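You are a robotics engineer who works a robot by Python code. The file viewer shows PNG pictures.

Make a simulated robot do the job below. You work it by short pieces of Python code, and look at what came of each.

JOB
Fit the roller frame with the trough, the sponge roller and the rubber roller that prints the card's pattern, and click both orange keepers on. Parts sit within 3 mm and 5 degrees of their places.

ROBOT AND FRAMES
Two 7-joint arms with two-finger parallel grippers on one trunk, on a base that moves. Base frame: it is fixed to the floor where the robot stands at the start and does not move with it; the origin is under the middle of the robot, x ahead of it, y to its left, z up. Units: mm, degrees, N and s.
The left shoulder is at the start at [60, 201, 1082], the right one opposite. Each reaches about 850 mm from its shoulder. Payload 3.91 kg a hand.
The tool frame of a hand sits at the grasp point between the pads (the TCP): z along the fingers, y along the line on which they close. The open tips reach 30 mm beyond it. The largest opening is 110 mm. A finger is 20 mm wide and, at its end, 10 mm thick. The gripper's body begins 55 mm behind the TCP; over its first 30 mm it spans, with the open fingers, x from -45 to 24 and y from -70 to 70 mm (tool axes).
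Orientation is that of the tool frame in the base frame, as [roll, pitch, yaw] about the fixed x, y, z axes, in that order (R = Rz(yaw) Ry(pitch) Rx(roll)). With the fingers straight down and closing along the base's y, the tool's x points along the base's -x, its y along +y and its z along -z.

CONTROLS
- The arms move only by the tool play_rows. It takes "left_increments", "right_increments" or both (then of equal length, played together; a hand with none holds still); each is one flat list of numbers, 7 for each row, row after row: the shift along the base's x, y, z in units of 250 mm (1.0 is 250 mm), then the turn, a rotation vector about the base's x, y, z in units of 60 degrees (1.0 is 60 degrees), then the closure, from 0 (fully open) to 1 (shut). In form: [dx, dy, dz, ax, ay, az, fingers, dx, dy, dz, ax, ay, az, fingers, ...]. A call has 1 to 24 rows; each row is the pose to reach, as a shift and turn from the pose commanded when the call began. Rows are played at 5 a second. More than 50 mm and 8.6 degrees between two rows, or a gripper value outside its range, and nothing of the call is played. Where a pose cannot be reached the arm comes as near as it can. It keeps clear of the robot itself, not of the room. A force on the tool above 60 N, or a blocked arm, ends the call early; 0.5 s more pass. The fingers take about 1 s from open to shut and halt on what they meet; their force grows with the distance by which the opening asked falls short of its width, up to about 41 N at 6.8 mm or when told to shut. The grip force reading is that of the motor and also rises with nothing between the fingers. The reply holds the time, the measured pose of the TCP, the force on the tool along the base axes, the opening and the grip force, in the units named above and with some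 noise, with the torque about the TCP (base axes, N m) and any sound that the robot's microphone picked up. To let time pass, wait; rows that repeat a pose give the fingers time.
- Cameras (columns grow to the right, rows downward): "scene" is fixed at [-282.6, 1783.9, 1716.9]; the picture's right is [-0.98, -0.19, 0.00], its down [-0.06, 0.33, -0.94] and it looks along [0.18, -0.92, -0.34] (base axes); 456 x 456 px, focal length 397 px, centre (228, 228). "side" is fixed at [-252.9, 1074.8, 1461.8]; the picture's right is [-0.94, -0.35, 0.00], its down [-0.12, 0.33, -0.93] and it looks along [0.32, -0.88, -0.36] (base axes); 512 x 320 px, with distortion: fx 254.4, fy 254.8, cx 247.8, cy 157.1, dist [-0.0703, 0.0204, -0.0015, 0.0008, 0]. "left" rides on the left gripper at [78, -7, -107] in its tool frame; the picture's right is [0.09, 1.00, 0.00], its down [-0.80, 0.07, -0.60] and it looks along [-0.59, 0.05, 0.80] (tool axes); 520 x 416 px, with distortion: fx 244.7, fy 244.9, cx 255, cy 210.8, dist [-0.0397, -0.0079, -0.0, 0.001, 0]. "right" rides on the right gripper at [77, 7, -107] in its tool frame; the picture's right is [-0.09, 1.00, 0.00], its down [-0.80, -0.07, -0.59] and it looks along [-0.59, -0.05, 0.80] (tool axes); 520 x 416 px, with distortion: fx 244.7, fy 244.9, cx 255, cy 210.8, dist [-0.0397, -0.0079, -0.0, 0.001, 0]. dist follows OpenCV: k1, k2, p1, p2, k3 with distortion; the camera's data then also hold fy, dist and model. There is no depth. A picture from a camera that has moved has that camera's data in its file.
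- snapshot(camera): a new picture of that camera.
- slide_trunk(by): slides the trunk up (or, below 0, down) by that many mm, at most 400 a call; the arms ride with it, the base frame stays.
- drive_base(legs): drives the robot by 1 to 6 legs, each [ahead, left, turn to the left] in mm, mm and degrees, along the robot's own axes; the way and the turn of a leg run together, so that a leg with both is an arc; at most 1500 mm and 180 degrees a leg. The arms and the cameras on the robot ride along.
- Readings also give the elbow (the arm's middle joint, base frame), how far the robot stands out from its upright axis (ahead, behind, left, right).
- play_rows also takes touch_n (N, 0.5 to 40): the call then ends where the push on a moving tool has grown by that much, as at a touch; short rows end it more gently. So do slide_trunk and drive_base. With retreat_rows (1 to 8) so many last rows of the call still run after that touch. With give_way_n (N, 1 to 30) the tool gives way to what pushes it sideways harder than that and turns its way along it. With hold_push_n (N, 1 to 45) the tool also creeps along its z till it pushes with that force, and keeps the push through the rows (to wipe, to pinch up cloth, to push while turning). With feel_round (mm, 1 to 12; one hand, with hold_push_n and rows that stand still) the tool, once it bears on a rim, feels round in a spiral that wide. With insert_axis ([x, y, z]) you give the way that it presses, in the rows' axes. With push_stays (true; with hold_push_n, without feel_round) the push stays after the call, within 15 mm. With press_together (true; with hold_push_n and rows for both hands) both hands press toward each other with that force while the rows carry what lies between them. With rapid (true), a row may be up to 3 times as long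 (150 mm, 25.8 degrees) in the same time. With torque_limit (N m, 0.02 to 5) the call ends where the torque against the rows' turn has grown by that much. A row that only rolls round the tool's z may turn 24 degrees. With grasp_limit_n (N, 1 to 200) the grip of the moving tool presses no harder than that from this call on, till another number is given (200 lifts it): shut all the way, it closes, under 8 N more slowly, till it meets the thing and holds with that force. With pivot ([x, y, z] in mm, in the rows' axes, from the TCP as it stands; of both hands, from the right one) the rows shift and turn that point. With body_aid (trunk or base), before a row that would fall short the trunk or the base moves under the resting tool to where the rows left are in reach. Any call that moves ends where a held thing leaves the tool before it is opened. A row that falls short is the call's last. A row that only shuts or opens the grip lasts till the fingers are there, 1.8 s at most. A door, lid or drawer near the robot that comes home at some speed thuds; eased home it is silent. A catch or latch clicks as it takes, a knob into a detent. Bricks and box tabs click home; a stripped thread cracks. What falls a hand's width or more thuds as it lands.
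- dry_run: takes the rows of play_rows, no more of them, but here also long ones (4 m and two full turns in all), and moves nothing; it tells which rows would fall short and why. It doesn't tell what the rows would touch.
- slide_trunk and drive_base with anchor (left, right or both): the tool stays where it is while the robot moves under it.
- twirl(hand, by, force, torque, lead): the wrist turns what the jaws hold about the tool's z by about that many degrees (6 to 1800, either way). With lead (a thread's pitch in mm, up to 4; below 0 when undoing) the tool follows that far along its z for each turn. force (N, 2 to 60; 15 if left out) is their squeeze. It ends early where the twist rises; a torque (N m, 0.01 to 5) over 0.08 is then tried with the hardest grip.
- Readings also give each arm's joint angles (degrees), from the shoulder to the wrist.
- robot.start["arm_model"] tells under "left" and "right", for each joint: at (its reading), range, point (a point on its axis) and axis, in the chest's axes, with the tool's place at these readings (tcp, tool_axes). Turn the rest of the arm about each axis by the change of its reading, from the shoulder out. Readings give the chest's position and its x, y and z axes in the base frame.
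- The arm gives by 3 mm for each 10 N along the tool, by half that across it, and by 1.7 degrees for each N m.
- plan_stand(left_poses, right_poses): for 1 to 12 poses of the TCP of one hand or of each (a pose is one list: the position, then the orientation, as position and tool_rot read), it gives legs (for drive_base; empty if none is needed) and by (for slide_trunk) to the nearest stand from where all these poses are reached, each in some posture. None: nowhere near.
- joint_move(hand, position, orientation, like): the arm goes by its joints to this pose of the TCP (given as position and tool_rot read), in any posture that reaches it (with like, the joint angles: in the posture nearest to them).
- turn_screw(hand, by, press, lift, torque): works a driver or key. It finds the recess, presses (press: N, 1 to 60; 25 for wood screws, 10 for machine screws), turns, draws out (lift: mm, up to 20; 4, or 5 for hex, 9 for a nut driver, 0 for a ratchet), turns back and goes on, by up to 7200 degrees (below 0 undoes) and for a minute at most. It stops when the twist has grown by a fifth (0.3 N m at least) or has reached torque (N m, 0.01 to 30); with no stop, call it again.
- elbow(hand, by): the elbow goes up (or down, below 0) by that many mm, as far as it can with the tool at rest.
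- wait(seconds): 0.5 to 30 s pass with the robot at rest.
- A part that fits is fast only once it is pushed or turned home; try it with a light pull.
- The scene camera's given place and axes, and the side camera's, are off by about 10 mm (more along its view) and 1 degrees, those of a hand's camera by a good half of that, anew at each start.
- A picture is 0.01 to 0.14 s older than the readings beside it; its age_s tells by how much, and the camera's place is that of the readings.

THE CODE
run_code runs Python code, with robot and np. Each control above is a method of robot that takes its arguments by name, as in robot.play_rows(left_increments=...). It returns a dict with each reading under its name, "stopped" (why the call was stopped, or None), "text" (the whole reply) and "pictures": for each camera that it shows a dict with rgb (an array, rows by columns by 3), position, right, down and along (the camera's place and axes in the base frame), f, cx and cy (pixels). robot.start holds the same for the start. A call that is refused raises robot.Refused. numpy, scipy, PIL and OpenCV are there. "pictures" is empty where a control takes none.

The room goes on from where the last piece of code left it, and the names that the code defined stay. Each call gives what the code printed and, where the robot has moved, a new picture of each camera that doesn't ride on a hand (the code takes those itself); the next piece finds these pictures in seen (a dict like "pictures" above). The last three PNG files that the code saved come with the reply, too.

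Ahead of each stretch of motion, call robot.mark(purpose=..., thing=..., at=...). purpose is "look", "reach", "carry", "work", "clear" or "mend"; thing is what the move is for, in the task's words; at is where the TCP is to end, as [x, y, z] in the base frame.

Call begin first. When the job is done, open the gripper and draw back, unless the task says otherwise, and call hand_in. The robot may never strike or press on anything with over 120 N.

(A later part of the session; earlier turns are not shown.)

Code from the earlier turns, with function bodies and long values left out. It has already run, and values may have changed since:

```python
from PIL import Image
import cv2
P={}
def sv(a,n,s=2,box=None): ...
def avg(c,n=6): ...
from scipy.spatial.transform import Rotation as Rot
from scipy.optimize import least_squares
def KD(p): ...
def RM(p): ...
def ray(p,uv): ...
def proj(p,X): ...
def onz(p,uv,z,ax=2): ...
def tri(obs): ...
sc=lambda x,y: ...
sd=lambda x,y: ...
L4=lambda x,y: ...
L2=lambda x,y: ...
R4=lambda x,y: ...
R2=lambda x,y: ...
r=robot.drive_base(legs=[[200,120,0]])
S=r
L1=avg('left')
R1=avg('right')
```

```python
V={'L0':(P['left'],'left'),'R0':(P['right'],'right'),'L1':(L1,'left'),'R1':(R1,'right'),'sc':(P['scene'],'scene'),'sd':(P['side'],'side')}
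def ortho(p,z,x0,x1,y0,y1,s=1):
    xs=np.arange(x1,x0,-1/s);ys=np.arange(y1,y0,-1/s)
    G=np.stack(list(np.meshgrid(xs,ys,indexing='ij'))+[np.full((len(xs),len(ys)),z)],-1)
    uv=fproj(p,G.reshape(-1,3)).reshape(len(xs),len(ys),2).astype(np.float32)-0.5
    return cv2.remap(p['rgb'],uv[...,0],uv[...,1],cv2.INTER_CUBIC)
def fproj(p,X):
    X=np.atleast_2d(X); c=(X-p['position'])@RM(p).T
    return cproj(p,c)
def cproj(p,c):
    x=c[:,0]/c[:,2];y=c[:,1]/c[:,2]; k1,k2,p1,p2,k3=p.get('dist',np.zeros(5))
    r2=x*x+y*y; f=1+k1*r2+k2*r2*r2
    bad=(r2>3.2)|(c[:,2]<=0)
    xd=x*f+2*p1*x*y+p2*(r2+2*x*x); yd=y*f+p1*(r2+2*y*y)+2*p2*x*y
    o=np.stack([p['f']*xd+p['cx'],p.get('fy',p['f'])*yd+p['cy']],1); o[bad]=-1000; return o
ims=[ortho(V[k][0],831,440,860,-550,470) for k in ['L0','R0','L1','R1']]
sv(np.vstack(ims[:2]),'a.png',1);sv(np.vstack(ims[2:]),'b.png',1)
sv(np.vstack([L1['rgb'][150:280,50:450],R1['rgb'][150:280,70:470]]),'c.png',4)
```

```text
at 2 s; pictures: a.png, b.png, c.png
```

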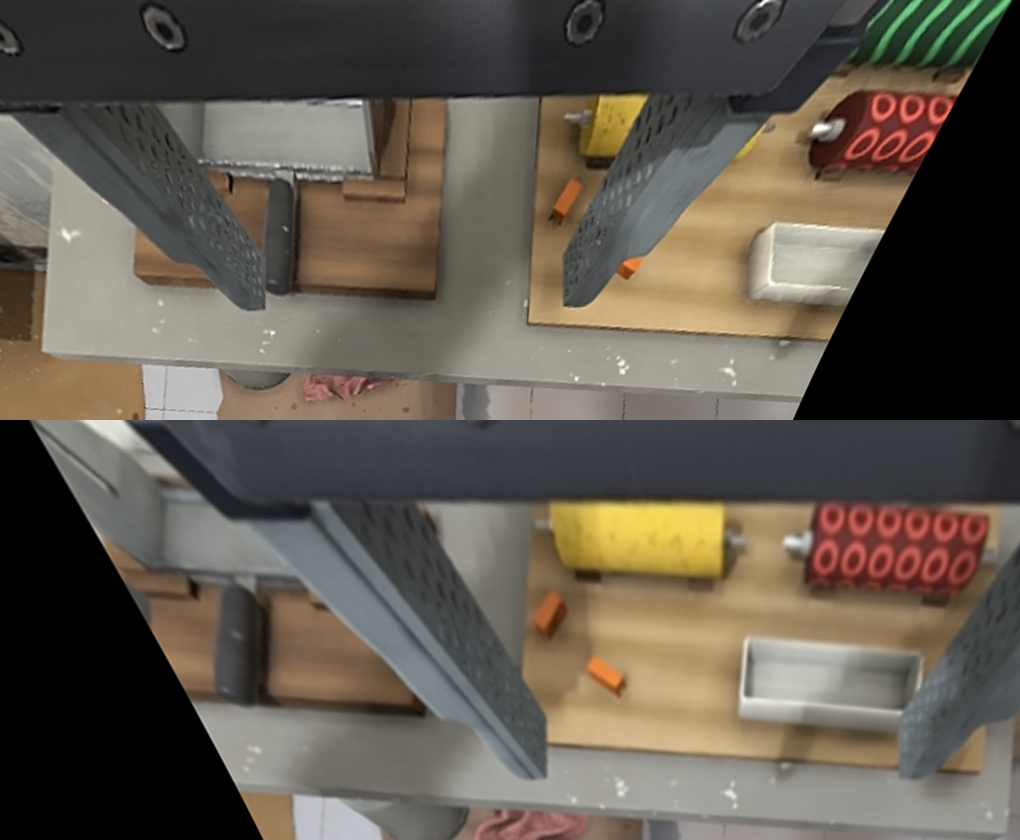

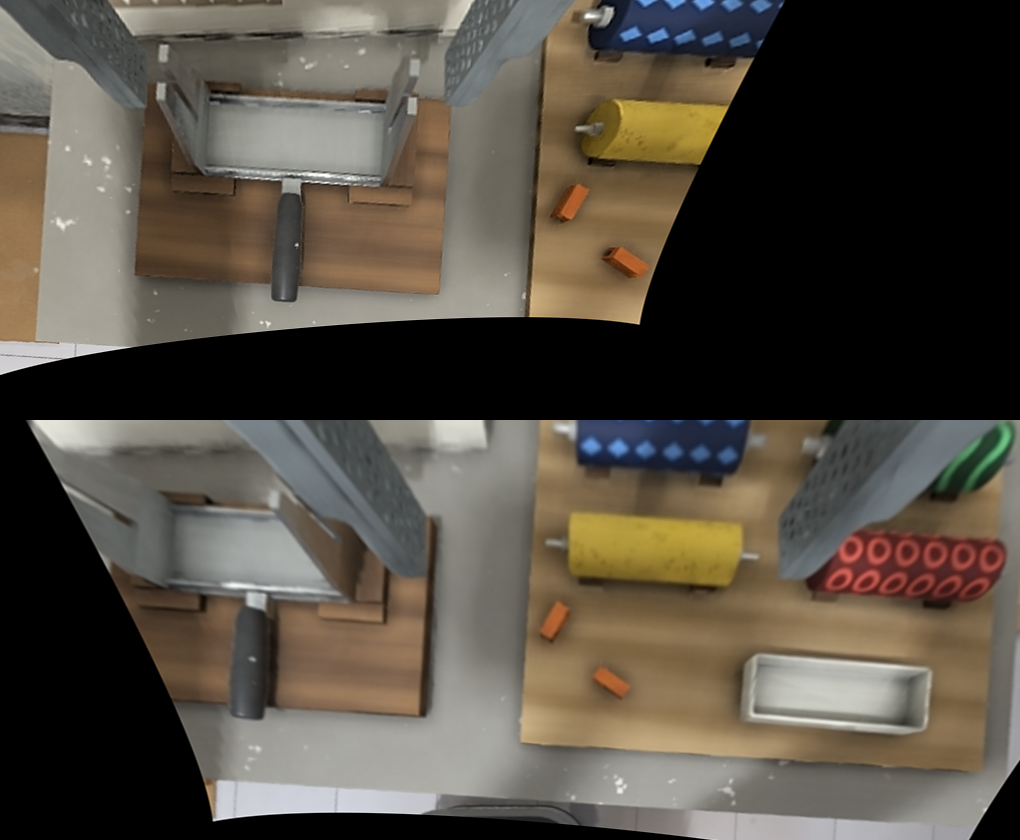

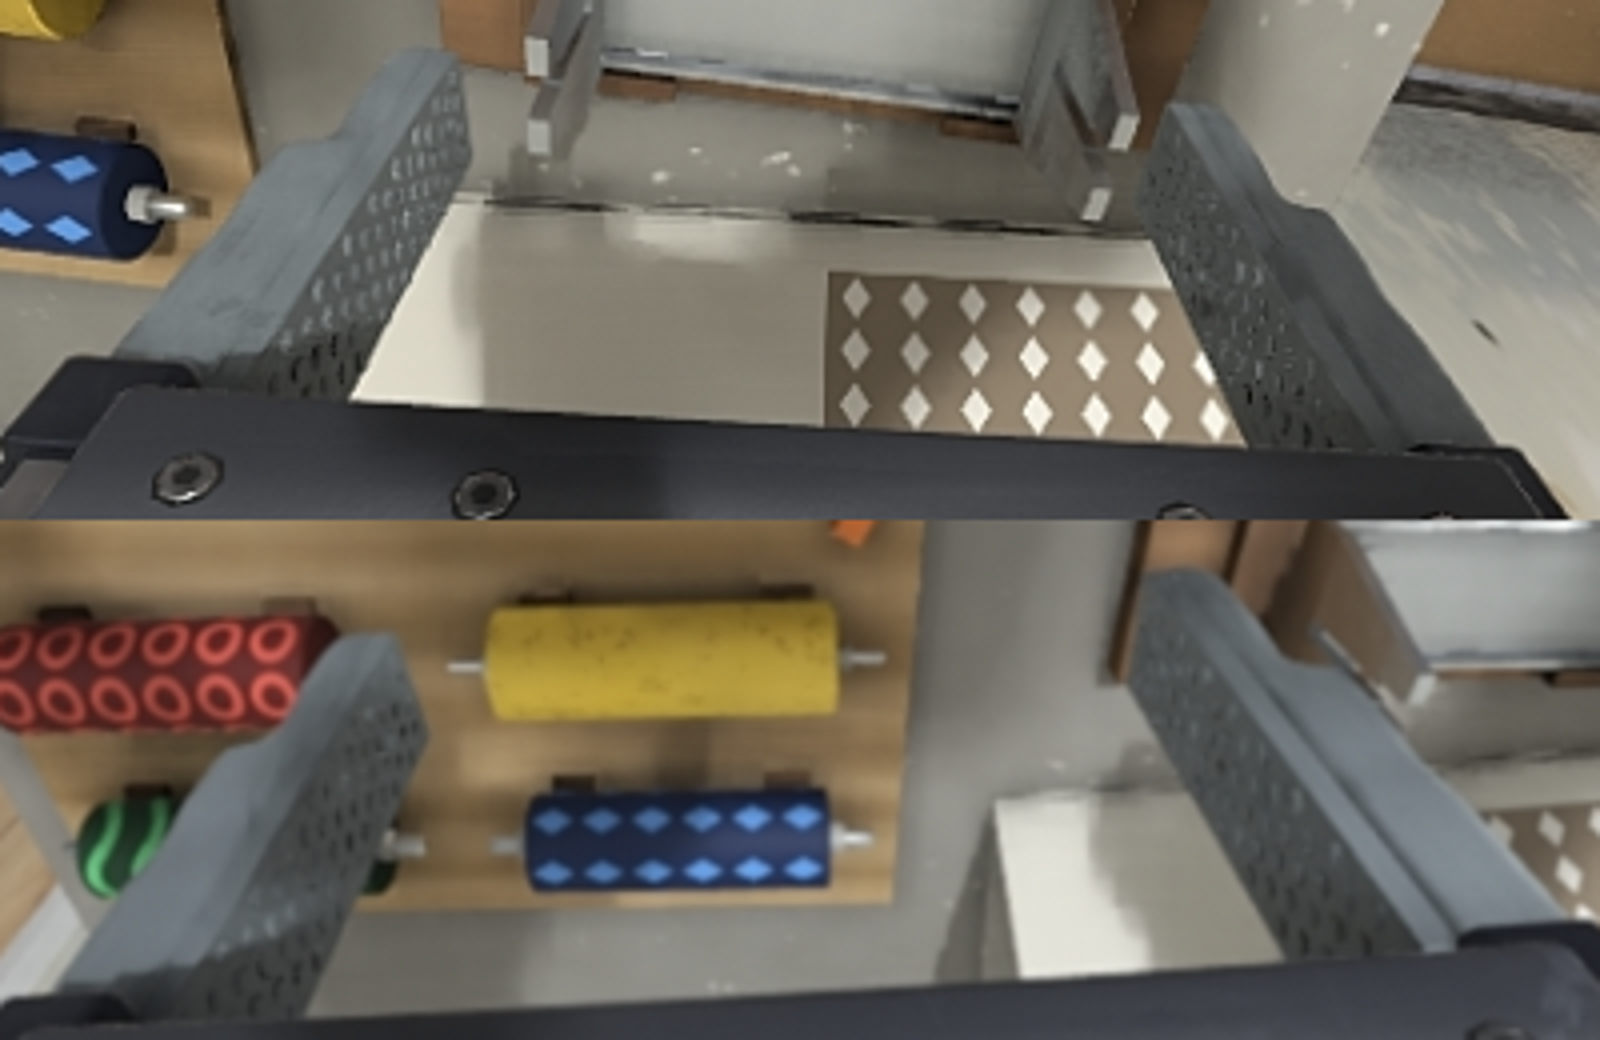

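```python
def cen(v,uv,r=4,sign=1):
    g=V[v][0]['rgb'].astype(float).mean(2)*sign; uv=np.array(uv,float)
    yy,xx=np.mgrid[:g.shape[0],:g.shape[1]]+0.5
    for i in range(5):
        m=(xx-uv[0])**2+(yy-uv[1])**2<=r*r
        a=g[m];lo=np.percentile(a,25);w=np.clip(a-(lo+0.35*(a.max()-lo)),0,None)
        uv=np.array([(xx[m]*w).sum(),(yy[m]*w).sum()])/w.sum()
    return uv
OB={}
def add(n,v,x,y,s=2,o=(0,0),c=0,sig=0.5):
    uv=np.array([x/s+o[0],y/s+o[1]])
    if c: uv=cen(v,uv,c); sig=min(sig,0.3)
    OB.setdefault(n,{})[v]=(uv,sig)
for n,d in {'S1':dict(L0=(100,232),R0=(511,327),R1=(321,87)),'S3':dict(L0=(684,325),R0=(1006,332),L1=(590,15),R1=(968,101)),
 'S4':dict(L0=(852,436),L1=(836,220)),'hs':dict(L0=(637,425),L1=(524,154),R1=(933,221),R0=(970,421)),
 'S5':dict(L0=(172,236),R0=(574,331),R1=(401,93))}.items():
    for v,(x,y) in d.items(): add(n,v,x,y,c=3 if n in('hs','S5') else 4.5)
for n,d in {'c1':dict(L0=(482,354),L1=(304,48),R1=(746,159)),'c2':dict(L0=(808.5,397),L1=(769,130)),'t1':dict(L0=(371,310),R1=(614,132)),'t2':dict(R0=(260,369),R1=(32,168)),
 'f1':dict(L0=(469,146),R0=(617,174)),'f2':dict(L0=(797,202),R0=(941,172))}.items():
    for v,(x,y) in d.items(): add(n,v,x,y,sig=0.7)
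for i,(a,b) in enumerate(zip([(411,1002),(323,993),(237,983),(152,973),(66,963),(403,1094),(315,1084),(229,1073),(144,1064),(60,1054)],
  [(704,938),(617,940),(529,942),(440,943),(352,945),(705,1030),(617,1031),(530,1033),(443,1035),(355,1036)])):
    add(f'bd{i}','L1',*a,6,(0,25),sig=0.4);add(f'bd{i}','R1',*b,7,(170,90),sig=0.4)
for i,(a,b) in enumerate(zip([(972,303),(1030,306),(1088,309),(1144,312)],[(614,748),(703,741),(791,735),(878,728)])):
    add(f'cd{i+3}','L1',*a,4,(50,150),c=6);add(f'cd{i+3}','R1',*b,7,(370,120),c=6)
add('kA','R1',559,165,7,(170,90));add('kA','L1',103,146,6,(0,25));add('kA','R0',840,286,4,(110,140))
add('kB','R1',812,394,7,(170,90));add('kB','L1',405,427,6,(0,25));add('kB','L0',338,430)
add('yt+','R1',850,661,7,(170,90));add('yt+','L1',489,717,6,(0,25));add('yt+','R0',940,471,4,(110,140));add('yt+','L0',350,490)
add('yt-','R1',83,677,7,(170,90));add('yt-','R0',592,474,4,(110,140))
add('bt+','R1',826,977,7,(170,90));add('bt+','L1',582,1061,6,(0,25))
add('j1','L1',91,68,6,(165,90));add('j1','R1',106,121,7,(370,120));add('j1','L0',258,364,4,(190,130))
add('j2','L1',819,175,6,(165,90));add('j2','R1',803,122,7,(370,120))
add('Tn-','L1',116,446,6,(165,90),sig=.3);add('Tn-','R1',390,506,7,(370,120))
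add('Tn+','L1',996,558,6,(165,90),sig=.3);add('Tn+','sc',283,368,16,(65,245))
add('Tf+','L1',956,667,6,(165,90),sig=.3);add('Tf+','sc',203,360,16,(65,245))
add('Tn-','sc',620,140,16,(65,245),sig=1)
add('Tn+','sd',467,390,6,(40,110));add('Tf+','sd',445,384,6,(40,110))
add('c1','sc',797,427,6,(0,200));add('c1','sd',797,420,6,(40,110));add('c2','sc',612,588,6,(0,200));add('c2','sd',543,577,6,(40,110))
add('S4','sc',485,666,6,(0,200));add('S4','sd',402,647,6,(40,110))
add('t1','sc',872,398,6,(0,200));add('t1','sd',882,394,6,(40,110));add('t2','sc',1060,226,6,(0,200),sig=1)
add('kA','sc',852,343,6,(0,200));add('kB','sc',767,360,6,(0,200))
add('tr1','R1',930,122,8,(45,85));add('tr1','R0',581,260,4,(110,140))
add('tr2','R1',995,432,8,(45,85));add('tr2','R0',582,356,4,(110,140))
add('tr3','R1',218,452,8,(45,85));add('tr3','R0',262,357,4,(110,140))
add('tr1b','R1',968,94,8,(45,85));add('tr1b','R0',581,234,4,(110,140))
add('sl+','R1',897,400,7,(370,120),sig=1);add('sl+','L1',893,470,6,(165,90),sig=1)
# gripper features (tool frame)
def Rtool(rot): return Rot.from_euler('xyz',rot,degrees=True).as_matrix()
MT={}
for h in ['left','right']:
    acc=[];
    for i in range(6):
        r=robot.snapshot(camera=h);p=r['pictures'][h]
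        if i==0: print(r['text'][:300], p['position'],p['along'])
    Rt=Rtool(S[h+'_tool_rot']);p=V['L1' if h=='left' else 'R1'][0]
    print(Rt.T@(p['position']-S[h+'_position']), np.round(RM(p)@Rt*1000))
sv(np.vstack([L1['rgb'][255:315,70:470],R1['rgb'][255:315,70:470]]),'a.png',4)
sv(np.vstack([np.hstack([L1['rgb'][150:220,125:195],L1['rgb'][160:230,320:390]]),np.hstack([R1['rgb'][160:230,125:195],R1['rgb'][150:220,335:405]])]),'b.png',8)
```

```text
taken [ 568.9  160.1 1200.8] [ 0.6  0.  -0.8]
[  76.3   -5.2 -106.8] [[  88.  996.    3.]
 [-800.   72. -596.]
 [-594.   50.  803.]]
taken [ 491.9 -123.4 1242.3] [ 0.6 -0.1 -0.8]
[  77.8    6.4 -108.7] [[ -87.  996.    1.]
 [-801.  -70. -595.]
 [-592.  -53.  804.]]
at 2 s; pictures: a.png, b.png
```

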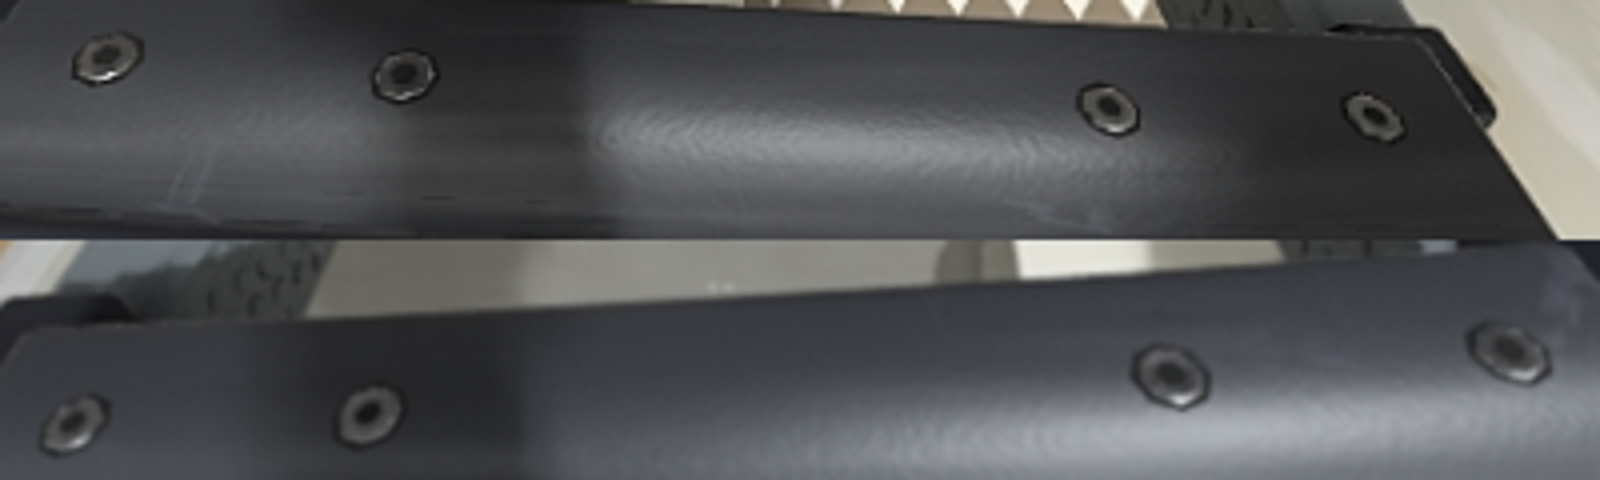

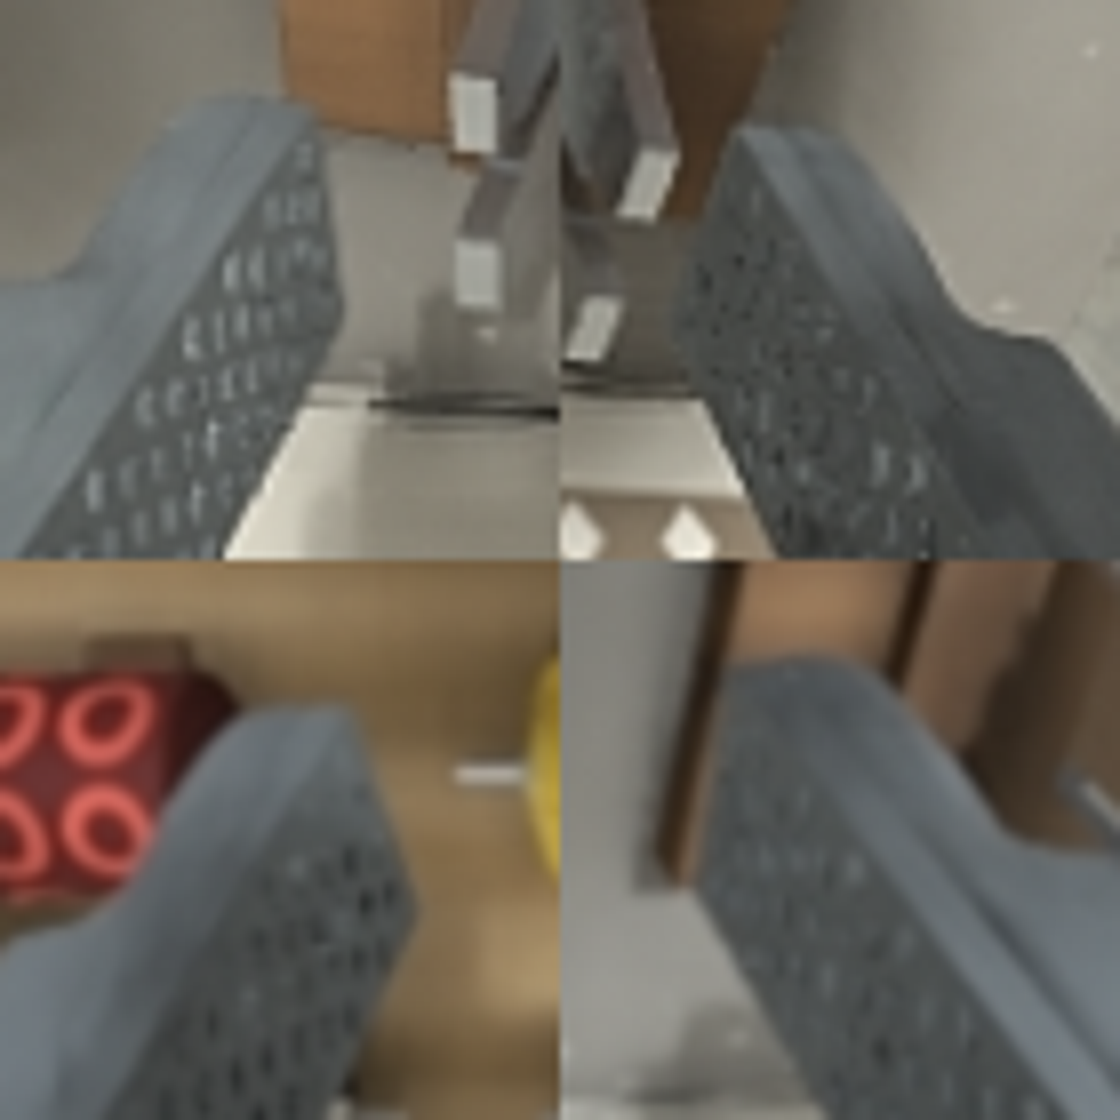

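```python
np.set_printoptions(precision=2)
for i in range(3):
    r=robot.snapshot(camera='left');p=r['pictures']['left'];print(list(r.keys()),p['position'],p['along']*100)
print(L1['position'])
for h in ['left','right']:
    Rt=Rtool(robot.start[h+'_tool_rot']);p=P[h]
    print(Rt.T@(p['position']-robot.start[h+'_position']), np.round(RM(p)@Rt*1000))
def orth(M):
    U,_,W=np.linalg.svd(np.array(M,float));return U@W
MT={'left':(np.array([77.6,-6.8,-106.7]),orth([[.089,.996,.001],[-.801,.072,-.595],[-.592,.052,.804]])),
    'right':(np.array([77.4,6.7,-107.3]),orth([[-.089,.996,0],[-.801,-.071,-.594],[-.592,-.053,.804]]))}
GF={'left':{'s1-':(70+107/4,255+57/4),'s2-':(70+404/4,255+75/4),'s2+':(70+1109/4,255+109/4),'s1+':(70+1374/4,255+116/4),
   'a-':(125+315/8,150+110/8),'b-':(125+346/8,150+318/8),'a+':(320+(733-560)/8,160+128/8),'b+':(320+(672-560)/8,160+333/8)},
  'right':{'s1-':(70+73/4,255+184/4),'s2-':(70+368/4,255+175/4),'s2+':(70+1171/4,255+135/4),'s1+':(70+1510/4,255+112/4),
   'a-':(125+351/8,160+(708-560)/8),'b-':(125+420/8,160+(905-560)/8),'a+':(335+(728-560)/8,150+(668-560)/8),'b+':(335+(695-560)/8,150+(885-560)/8)}}
def corr(p,m,dv=None):
    q=dict(p);R=RM(p)
    pos=p['position']+R.T@m[3:6]; R2=Rot.from_rotvec(np.radians(m[:3])).as_matrix()@R
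    if dv is not None:
        pos=pos+dv[3:6];R2=Rot.from_rotvec(np.radians(dv[:3])).as_matrix()@R2
    q['position']=pos;q['right'],q['down'],q['along']=R2;return q
def toolcam(h,m):
    p=dict(P[h]);p['position']=MT[h][0];p['right'],p['down'],p['along']=MT[h][1];return corr(p,m)
CAMS=['left','right','scene','side']
EXTRA=[]
def BA(verbose=True):
    global M,PT,DV,C,GP
    names=[n for n in OB if len(OB[n])>=2]
    X0=[tri([(V[v][0],uv) for v,(uv,s) in OB[n].items()])[0] for n in names]
    hv=[v for v in V if V[v][1] in('left','right')]
    g0=np.array([24,50,26,-60,10,-10,30.])
    x0=np.concatenate([np.zeros(28),np.zeros(6*len(hv)),g0,np.ravel(X0)])
    byv={v:[(i,)+OB[n][v] for i,n in enumerate(names) if v in OB[n]] for v in V}
    def unpack(x):
        M={c:x[7*i:7*i+7] for i,c in enumerate(CAMS)};k=28
        DV={v:x[k+6*i:k+6*i+6] for i,v in enumerate(hv)};k+=6*len(hv)
        return M,DV,x[k:k+7],x[k+7:].reshape(-1,3)
    def fs(q,m):
        q['fy']=q.get('fy',q['f'])*(1+m[6]/100);q['f']=q['f']*(1+m[6]/100);return q
    def f(x,out=False):
        M,DV,g,X=unpack(x);res=[];o={}
        for v in V:
            if not byv[v]:continue
            q=fs(corr(V[v][0],M[V[v][1]],DV.get(v)),M[V[v][1]]); I=[b[0] for b in byv[v]]
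            e=fproj(q,X[I])-np.array([b[1] for b in byv[v]]);o[v]=([names[i] for i in I],e)
            res.append((e/np.array([b[2] for b in byv[v]])[:,None]).ravel())
        G={}
        for sg,s in(('+',1),('-',-1)):
            G['s1'+sg]=[g[0],s*g[1],g[3]];G['s2'+sg]=[g[0],s*g[2],g[3]];G['a'+sg]=[g[4],s*55,g[6]];G['b'+sg]=[g[5],s*55,g[6]]
        for h in GF:
            e=fproj(fs(toolcam(h,M[h]),M[h]),np.array([G[k] for k in GF[h]]))-np.array(list(GF[h].values()));o['g'+h]=(list(GF[h]),e)
            res.append(e.ravel()/0.5)
        res.append([(g[4]+g[5])/0.5,(g[4]-10)/1.5,(g[6]-30)/1.0,(g[0]-24)/10])
        for c in CAMS: res.append(M[c]/np.array([.5]*3+[4]*3+[.3] if c in GF else [1]*3+[10,10,20,.3]))
        for v in hv: res.append(DV[v]/np.array([.08]*3+[.5]*3))
        D=dict(zip(names,X))
        for fn in EXTRA: res.append(np.atleast_1d(fn(D)))
        return o if out else np.concatenate(res)
    s=least_squares(f,x0,loss='soft_l1',f_scale=2,x_scale='jac',max_nfev=40)
    M,DV,GP,X=unpack(s.x);PT=dict(zip(names,X))
    C={v:fs(corr(V[v][0],M[V[v][1]],DV.get(v)),M[V[v][1]]) for v in V}
    print('cost',s.cost,len(s.fun)-len(s.x),'g',GP)
    for c in M:print(c,M[c])
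    if verbose:
      for v in DV:print(v,DV[v])
    for v,(n,e) in f(s.x,True).items(): print(v,'rms %.2f'%np.sqrt((e**2).mean()),[(a,b.round(1).tolist()) for a,b in zip(n,e) if abs(b).max()>1.1])
    if verbose:
      for n in PT:print(n,PT[n])
EXTRA=[lambda D:[(D[k][2]-D['S1'][2])/0.2 for k in D if k[0]=='S'],lambda D:[(D['f1'][2]-3)/3,(D['f2'][2]-3)/3],
 lambda D:[(D[a][2]-D[b][2])/.2 for a,b in [('c1','c2'),('t1','t2'),('kA','kB'),('yt+','yt-'),('j1','j2'),('Tn-','Tn+'),('Tn+','Tf+'),('tr1','tr2'),('tr2','tr3'),('tr1b','t1')]]]
BA()
```

```text
['stopped', 'text', 'taken', 'pictures'] [ 568.9  160.1 1200.8] [ 58.98   4.95 -80.6 ]
['stopped', 'text', 'taken', 'pictures'] [ 568.9  160.1 1200.8] [ 58.98   4.95 -80.6 ]
['stopped', 'text', 'taken', 'pictures'] [ 568.9  160.1 1200.8] [ 58.98   4.95 -80.6 ]
[ 568.9  160.1 1200.8]
[  77.2   -7.2 -105.8] [[  90.  996.   -0.]
 [-801.   72. -594.]
 [-591.   54.  805.]]
[  78.21    6.35 -108.39] [[ -88.  996.    2.]
 [-801.  -70. -595.]
 [-592.  -54.  804.]]
cost 111.34989336054174 137 g [ 23.05  45.2   24.81 -63.08   9.28  -9.24  29.48]
left [ 0.06 -0.21 -0.51  0.24 -0.7  -0.2  -0.09]
right [-0.21  0.53  0.03 -2.43 -2.51  8.36  0.11]
scene [-0.98  0.19  0.13 -0.55 -0.01 -8.39 -0.03]
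side [0.28 0.01 0.03 3.79 1.87 5.97 0.  ]
L0 [ 0.07 -0.01  0.01  0.17  0.11  0.17]
R0 [-0.   -0.03 -0.03  0.06  0.03 -0.04]
L1 [-0.01 -0.    0.01 -0.22  0.   -0.  ]
R1 [-0.05  0.08  0.01 -0.   -0.14 -0.11]
L0 rms 1.78 [('S5', [5.9, 6.7]), ('t1', [-1.1, 0.2])]
R0 rms 0.32 []
L1 rms 0.13 []
R1 rms 0.23 []
sc rms 0.28 []
sd rms 0.18 []
gleft rms 0.34 []
gright rms 0.23 []
S1 [ 490.52 -265.41  817.72]
S3 [534.83 208.14 817.74]
S4 [639.4  422.84 817.71]
hs [610.37 175.13 863.11]
S5 [ 499.1  -209.35  817.78]
c1 [564.21  37.52 838.09]
c2 [584.63 334.33 838.1 ]
t1 [538.39 -57.09 826.68]
t2 [ 506.77 -513.77  826.67]
f1 [514.8  -27.96   2.54]
f2 [559.89 738.16   2.59]
bd0 [ 799.35 -128.77  863.19]
bd1 [ 797.62 -152.99  863.66]
bd2 [ 796.19 -177.57  863.4 ]
bd3 [ 794.86 -202.59  862.76]
bd4 [ 792.79 -227.22  863.34]
bd5 [ 820.74 -130.4   877.31]
bd6 [ 818.98 -154.96  877.36]
bd7 [ 817.17 -179.28  877.39]
bd8 [ 815.68 -203.72  877.53]
bd9 [ 814.04 -228.56  877.39]
cd3 [850.18 256.06 856.  ]
cd4 [850.17 283.01 856.42]
cd5 [849.74 309.66 856.74]
cd6 [849.34 336.86 856.23]
kA [ 594.73 -147.19  839.65]
kB [653.44 -93.06 839.68]
yt+ [719.35 -86.13 852.92]
yt- [ 705.62 -282.69  852.92]
bt+ [825.2  -94.16 851.95]
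j1 [649.91  67.2  847.11]
j2 [661.45 236.72 847.12]
Tn- [695.06  91.74 945.81]
Tn+ [706.63 264.87 945.8 ]
Tf+ [733.13 263.29 945.79]
tr1 [ 558.5  -274.12  853.34]
tr2 [ 617.19 -279.28  853.35]
tr3 [ 603.06 -443.15  853.36]
tr1b [ 559.41 -275.11  826.7 ]
sl+ [719.43 259.96 881.66]
at 2 s; pictures: none, as the robot has not moved
```

```python
del OB['S5']['L0']
add('nk1','L1',545,150,6,(165,90),sig=.7);add('nk1','R1',553,133,7,(370,120),sig=.7)
add('nk2','L1',541,212,6,(165,90));add('nk2','R1',527,198,7,(370,120))
add('nk3','L1',612,221,6,(165,90));add('nk3','R1',597,199,7,(370,120))
add('lipn+','L1',908,260,6,(165,90));add('lipn+','R1',878,195,7,(370,120),sig=1)
add('lipf+','L1',835,536,6,(165,90));add('lipf+','R1',745,468,7,(370,120),sig=1)
BA(False)
for n in ['nk1','nk2','nk3','lipn+','lipf+','Tn-','Tn+','Tf+','sl+','tr1','tr2','tr3','t1','c1']:print(n,PT[n])
zt=PT['Tn-'][2]
A6=lambda x,y,z:onz(C['L1'],(165+x/6,90+y/6),z)
T=[A6(116,446,zt),A6(119,565,zt),A6(996,558,zt),A6(956,667,zt)]
FC=np.mean(T,0);u=(T[2]+T[3]-T[0]-T[1]);u/=np.linalg.norm(u);w=np.array([u[1],-u[0],0]);print(FC,np.degrees(np.arctan2(u[0],u[1])))
FR=np.array([w,u,[0,0,1]]);F0=FC*[1,1,0]
loc=lambda X:FR@(np.array(X)-F0)
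for q in [(99,417),(131,420),(133,475),(102,472),(102,538),(135,541),(136,592),(104,589),(990,531),(1019,535),(1001,586),(972,582),(948,642),(977,645),(961,692),(932,688)]: print(q,loc(A6(*q,zt)))
for n in ['nk2','nk3','lipn+','lipf+','sl+']:print(n,loc(PT[n]))
for q,z in [((222,157),852),((220,178),846),((218,196),842),((213,432),842),((211,450),846),((210,462),852),((908,260),852),((900,298),842),((840,505),842),((835,536),852)]:print(q,loc(A6(*q,z)))
TR=[onz(C['R1'],(45+x/8,85+y/8),PT['tr1'][2]) for x,y in [(930,120),(995,432),(218,455),(96,162)]];print(np.array(TR),np.mean(TR,0))
sv(ortho(C['L1'],850,640,800,60,300,5),'a.png',1);sv(ortho(C['R1'],853.3,530,640,-470,-250,5),'b.png',1);sv(ortho(C['R1'],850,640,800,60,300,5),'c.png',1)
```

```text
cost 133.95598884863261 140 g [ 20.18  48.18  26.44 -63.19   9.47  -9.13  27.11]
left [ 0.11 -0.14 -0.47  0.02  0.37 -3.02 -0.13]
right [ 0.03  0.22  0.18 -2.81 -1.75  6.05  0.22]
scene [-1.05  0.19  1.02 -4.61 -8.6  -4.05  0.01]
side [ 0.15  0.05  0.56 -1.33 -0.63 18.12  0.03]
L0 rms 0.54 [('c1', [0.2, -1.6]), ('j1', [0.2, 1.7])]
R0 rms 0.37 [('tr1b', [-0.7, -1.1])]
L1 rms 0.35 [('j1', [-1.7, -0.9])]
R1 rms 0.88 [('j1', [2.2, 0.7]), ('Tn-', [-6.9, -0.2])]
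sc rms 0.68 [('S4', [0.3, -1.7]), ('t2', [0.1, 1.2])]
sd rms 0.50 [('S4', [0.4, -1.3])]
gleft rms 0.58 [('a-', [1.5, 0.1]), ('b-', [1.2, -0.0])]
gright rms 0.44 []
nk1 [655.09 169.24 861.68]
nk2 [670.22 169.31 860.37]
nk3 [670.86 185.84 861.47]
lipn+ [673.65 256.06 863.31]
lipf+ [747.12 252.74 864.9 ]
Tn- [696.13  88.56 943.14]
Tn+ [707.68 265.21 943.08]
Tf+ [734.71 263.56 943.06]
sl+ [712.84 254.99 893.42]
tr1 [ 558.61 -270.67  860.29]
tr2 [ 616.7  -275.47  860.3 ]
tr3 [ 603.56 -437.05  860.3 ]
t1 [538.34 -56.42 829.77]
c1 [562.48  36.87 841.4 ]
[715.42 175.9  943.14] 3.758775355884953
(99, 417) [-19.11 -91.88 943.14]
(131, 420) [-19.32 -85.77 943.14]
(133, 475) [ -7.57 -85.57 943.14]
(102, 472) [ -7.39 -91.62 943.14]
(102, 538) [  7.53 -92.04 943.14]
(135, 541) [  7.3  -85.4  943.14]
(136, 592) [ 19.43 -85.39 943.14]
(104, 589) [ 19.63 -91.98 943.14]
(990, 531) [-19.41  85.45 943.14]
(1019, 535) [-19.38  91.6  943.14]
(1001, 586) [ -7.31  91.87 943.14]
(972, 582) [ -7.37  85.58 943.14]
(948, 642) [  7.62  85.15 943.14]
(977, 645) [  7.47  91.54 943.14]
(961, 692) [ 19.74  91.95 943.14]
(932, 688) [ 19.62  85.34 943.14]
nk2 [-44.67  -9.53 860.37]
nk3 [-45.11   7.   861.47]
lipn+ [-46.93  77.25 863.31]
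lipf+ [ 26.6   78.75 864.9 ]
sl+ [ -7.76  78.75 893.42]
(222, 157) [-44.38 -84.62 852.  ]
(220, 178) [-37.61 -85.98 846.  ]
(218, 196) [-31.98 -87.03 842.  ]
(213, 432) [ 31.02 -87.11 842.  ]
(211, 450) [ 34.36 -86.88 846.  ]
(210, 462) [ 34.83 -86.07 852.  ]
(908, 260) [-43.53  80.78 852.  ]
(900, 298) [-30.8  84.6 842. ]
(840, 505) [ 28.59  84.83 842.  ]
(835, 536) [ 33.11  82.89 852.  ]
[[ 558.53 -270.51  860.29]
 [ 616.65 -275.4   860.29]
 [ 604.04 -436.81  860.29]
 [ 546.63 -431.77  860.29]] [ 581.46 -353.62  860.29]
at 2 s; pictures: a.png, b.png, c.png
```

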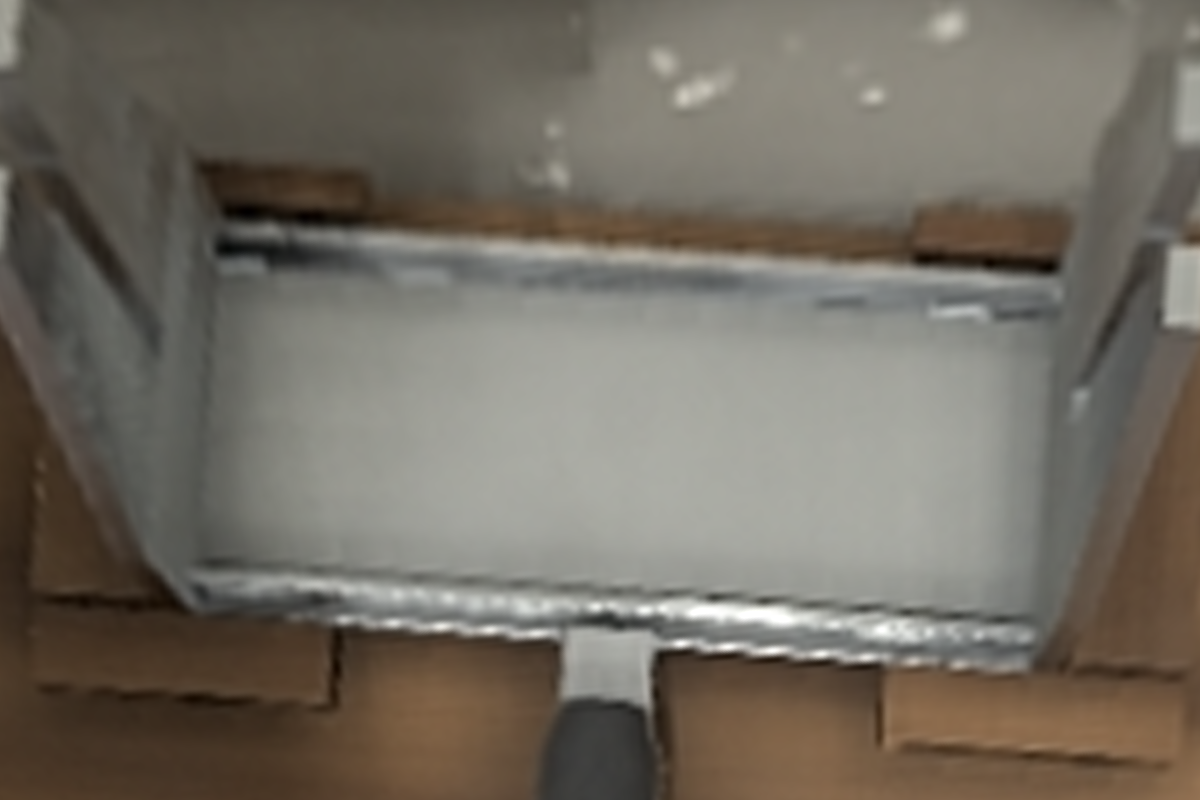

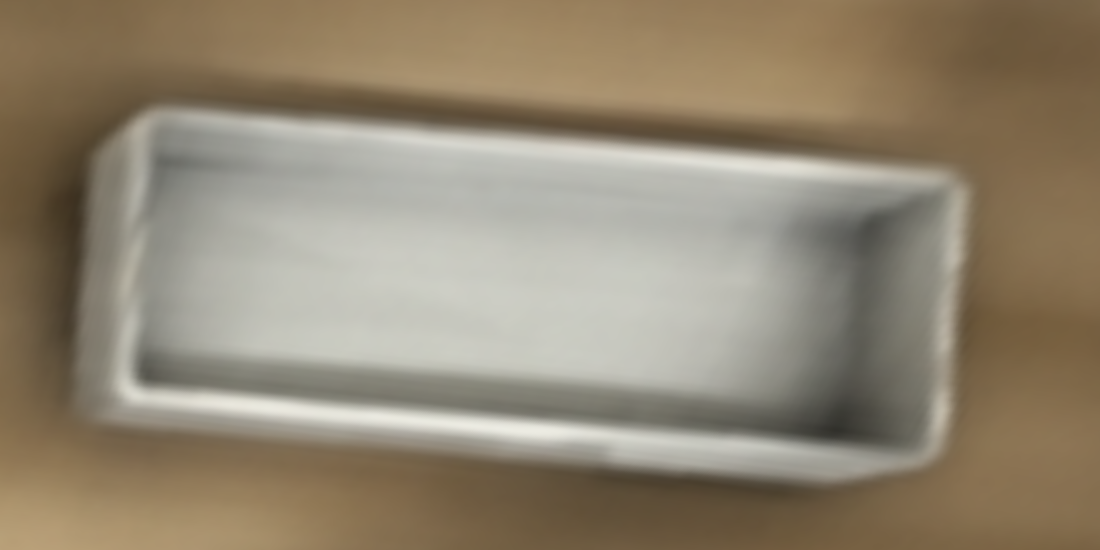

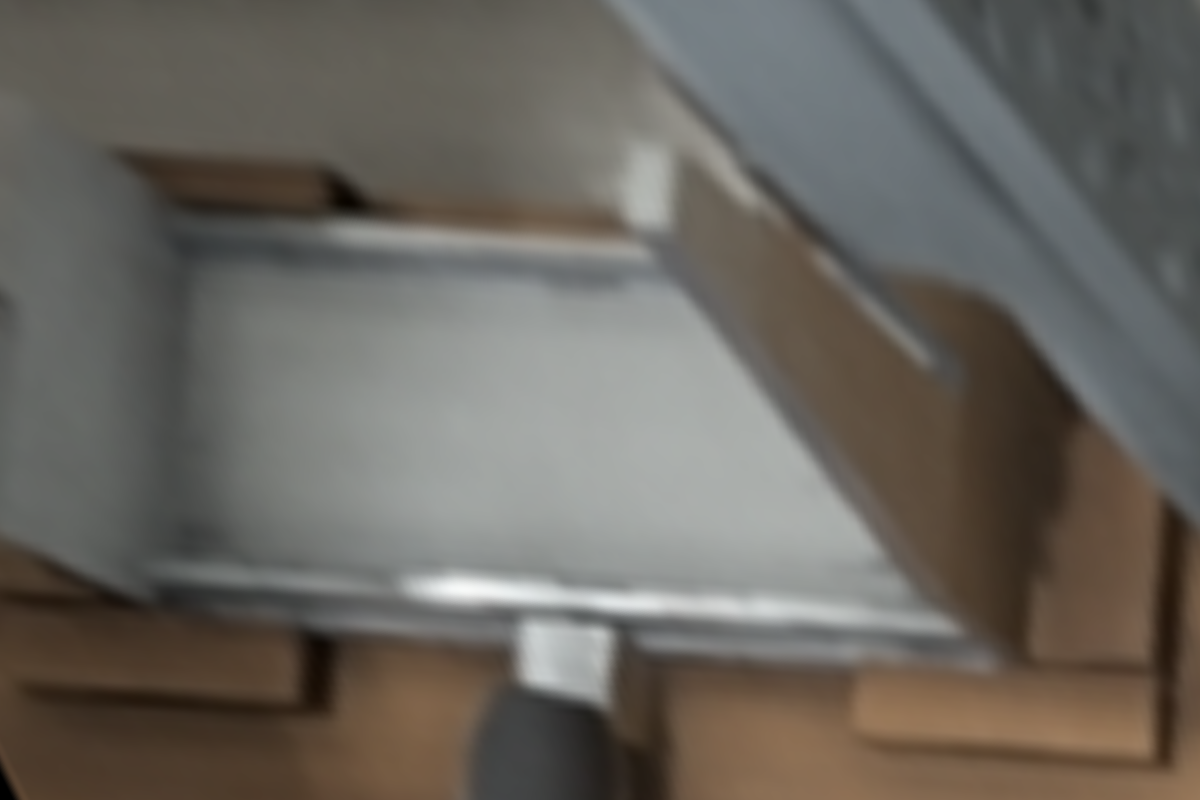

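```python
_ls=least_squares
class _S: pass
def gn(f,x0,it=12,k=2.5):
    x=x0.copy()
    for i in range(it):
        r=f(x);J=np.stack([(f(x+1e-4*e)-r)/1e-4 for e in np.eye(len(x))],1)
        w=np.ones(len(r)) if i<3 else np.sqrt(np.minimum(1,k/np.maximum(abs(r),1e-9)))
        Jw=J*w[:,None];H=Jw.T@Jw+1e-8*np.eye(len(x));d=-np.linalg.solve(H,Jw.T@(r*w));x+=d
        if i>3 and abs(d).max()<0.02:break
    s=_S();s.x=x;s.fun=f(x);s.cost=.5*(s.fun**2).sum();s.sd=np.sqrt(np.diag(np.linalg.inv(H)));global LAST;LAST=s;return s
def least_squares(f,x0,**k):
    return gn(f,x0) if k.get('x_scale')=='jac' else _ls(f,x0,**k)
BA();print(LAST.sd[:14],LAST.sd[-15:])
```

```text
cost 30.012720913918834 140 g [ 23.57  44.86  24.63 -63.48   9.3   -9.25  29.37]
left [ 0.1  -0.15 -0.52  0.39 -0.78 -0.29 -0.15]
right [-0.14  0.51  0.05 -2.51 -2.6   8.13  0.21]
scene [-1.    0.2   0.12 -0.11  0.39 -9.41 -0.03]
side [0.27 0.01 0.01 4.05 1.99 5.46 0.  ]
L0 [ 0.06  0.   -0.01 -0.05  0.06  0.33]
R0 [-0.   -0.02 -0.02  0.15  0.12 -0.09]
L1 [-0.   -0.    0.03 -0.1   0.02 -0.05]
R1 [-0.05  0.07  0.02  0.01 -0.2  -0.16]
L0 rms 0.31 []
R0 rms 0.27 []
L1 rms 0.13 []
R1 rms 0.22 []
sc rms 0.28 []
sd rms 0.19 []
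gleft rms 0.33 []
gright rms 0.24 []
S1 [ 490.85 -266.02  817.41]
S3 [535.07 208.06 817.44]
S4 [639.79 422.84 817.4 ]
hs [610.57 174.98 863.12]
S5 [ 500.4  -208.7   817.42]
c1 [564.36  37.26 837.98]
c2 [584.9  334.21 837.99]
t1 [538.63 -57.33 826.55]
t2 [ 507.62 -513.77  826.55]
f1 [515.47 -28.76   2.63]
f2 [560.76 737.26   2.55]
bd0 [ 799.12 -128.67  864.18]
bd1 [ 797.35 -152.83  864.72]
bd2 [ 795.89 -177.33  864.52]
bd3 [ 794.51 -202.26  863.96]
bd4 [ 792.4  -226.8   864.62]
bd5 [ 820.45 -130.28  878.32]
bd6 [ 818.65 -154.78  878.42]
bd7 [ 816.8  -179.02  878.51]
bd8 [ 815.27 -203.38  878.73]
bd9 [ 813.58 -228.11  878.66]
cd3 [850.12 255.74 856.56]
cd4 [850.11 282.67 856.96]
cd5 [849.67 309.28 857.28]
cd6 [849.27 336.46 856.76]
kA [ 594.89 -147.26  840.16]
kB [653.51 -93.3  840.19]
yt+ [719.36 -86.31 853.45]
yt- [ 705.91 -282.44  853.45]
bt+ [824.96 -94.13 852.96]
j1 [650.09  66.95 847.22]
j2 [661.67 236.55 847.23]
Tn- [695.19  91.61 945.97]
Tn+ [706.79 264.75 945.96]
Tf+ [733.31 263.17 945.95]
tr1 [ 559.05 -274.08  853.4 ]
tr2 [ 617.76 -279.22  853.41]
tr3 [ 603.77 -443.03  853.42]
tr1b [ 560.09 -275.12  826.58]
sl+ [719.58 259.78 881.86]
nk1 [659.38 171.37 851.8 ]
nk2 [674.86 171.45 850.33]
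nk3 [675.64 188.35 851.19]
lipn+ [679.02 260.73 851.24]
lipf+ [755.1  257.74 851.72]
[0.18 0.11 0.07 0.31 0.76 0.9  0.24 0.17 0.08 0.07 0.21 0.74 0.88 0.22] [1.41 1.2  2.53 1.31 1.   2.09 1.32 1.06 2.12 1.62 1.59 3.34 2.27 1.72 3.54]
at 2 s; pictures: none, as the robot has not moved
```

```python
def frame():
    global FC,FR,F0,FA,zt
    zt=PT['Tn-'][2]
    T=[A6(116,446,zt),A6(119,565,zt),A6(996,558,zt),A6(956,667,zt)]
    FC=np.mean(T,0);u=(T[2]+T[3]-T[0]-T[1]);u/=np.linalg.norm(u);w=np.array([u[1],-u[0],0]);FA=np.degrees(np.arctan2(u[0],u[1]));print(FC,FA)
    FR=np.array([w,u,[0,0,1]]);F0=FC*[1,1,0]
frame()
glob=lambda q:F0+np.array(q,float)@FR
for q in [(99,417),(131,420),(133,475),(102,472),(102,538),(135,541),(136,592),(104,589),(990,531),(1019,535),(1001,586),(972,582),(948,642),(977,645),(961,692),(932,688)]: print(q,loc(A6(*q,zt)))
for n in ['nk2','nk3','lipn+','lipf+','sl+']:print(n,loc(PT[n]))
for q,z in [((222,157),851),((220,178),846),((218,196),841),((213,432),841),((211,450),846),((210,462),851),((908,260),851),((900,298),841),((840,505),841),((835,536),851)]:print(q,loc(A6(*q,z)))
TR=np.array([onz(C['R1'],(45+x/8,85+y/8),PT['tr1'][2]) for x,y in [(930,120),(995,432),(218,455),(96,162)]]);print(TR,np.mean(TR,0))
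def draw(p,lines,name,s=6,box=None,col=(255,0,0)):
    box=box or (0,0,p['rgb'].shape[1],p['rgb'].shape[0])
    im=Image.fromarray(p['rgb']).crop(box);im=np.array(im.resize((int(im.width*s),int(im.height*s)),Image.BICUBIC))
    for L in lines:
        L=np.array(L,float);L=np.vstack([np.linspace(a,b,8) for a,b in zip(L[:-1],L[1:])])
        uv=(fproj(p,L)-box[:2])*s
        uv=uv[uv[:,0]>-900*s]
        if len(uv)>1: cv2.polylines(im,[(uv*16).astype(np.int32)],False,col,1,cv2.LINE_AA,4)
    if name: Image.fromarray(im).save(name)
    return im
def rect(w0,w1,u0,u1,z): return [[w0,u0,z],[w1,u0,z],[w1,u1,z],[w0,u1,z],[w0,u0,z]]
LN=[glob(rect(-30,30,-83.7,83.7,841)),glob(rect(-38,38,-83.7,83.7,851))]
draw(C['L1'],LN,'a.png',6,(165,90,355,215));draw(C['R1'],LN,'b.png',7,(370,120,520,230));draw(C['L0'],LN,'c.png',9,(245,205,375,270))
```

```text
[714.23 177.31 945.97] 3.8377105274465277
(99, 417) [-18.68 -89.89 945.97]
(131, 420) [-18.89 -83.93 945.97]
(133, 475) [ -7.4  -83.72 945.97]
(102, 472) [ -7.23 -89.63 945.97]
(102, 538) [  7.36 -90.02 945.97]
(135, 541) [  7.14 -83.54 945.97]
(136, 592) [ 19.   -83.51 945.97]
(104, 589) [ 19.19 -89.94 945.97]
(990, 531) [-19.01  83.53 945.97]
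(1019, 535) [-18.99  89.56 945.97]
(1001, 586) [ -7.16  89.86 945.97]
(972, 582) [ -7.22  83.69 945.97]
(948, 642) [  7.46  83.31 945.97]
(977, 645) [  7.32  89.57 945.97]
(961, 692) [ 19.34  90.   945.97]
(932, 688) [ 19.22  83.52 945.97]
nk2 [-38.89  -8.48 850.33]
nk3 [-39.24   8.43 851.19]
lipn+ [-40.72  80.87 851.24]
lipf+ [ 35.39  82.98 851.72]
sl+ [ -0.19  82.64 881.86]
(222, 157) [-41.5  -83.56 851.  ]
(220, 178) [-35.07 -84.72 846.  ]
(218, 196) [-29.14 -85.92 841.  ]
(213, 432) [ 33.52 -85.91 841.  ]
(211, 450) [ 36.32 -85.52 846.  ]
(210, 462) [ 37.26 -84.89 851.  ]
(908, 260) [-40.78  80.95 851.  ]
(900, 298) [-28.08  84.82 841.  ]
(840, 505) [ 31.07  85.17 841.  ]
(835, 536) [ 35.53  83.2  851.  ]
[[ 558.99 -274.16  853.4 ]
 [ 617.83 -279.42  853.4 ]
 [ 604.31 -443.52  853.4 ]
 [ 546.06 -438.16  853.4 ]] [ 581.8  -358.81  853.4 ]
at 2 s; pictures: a.png, b.png, c.png
```

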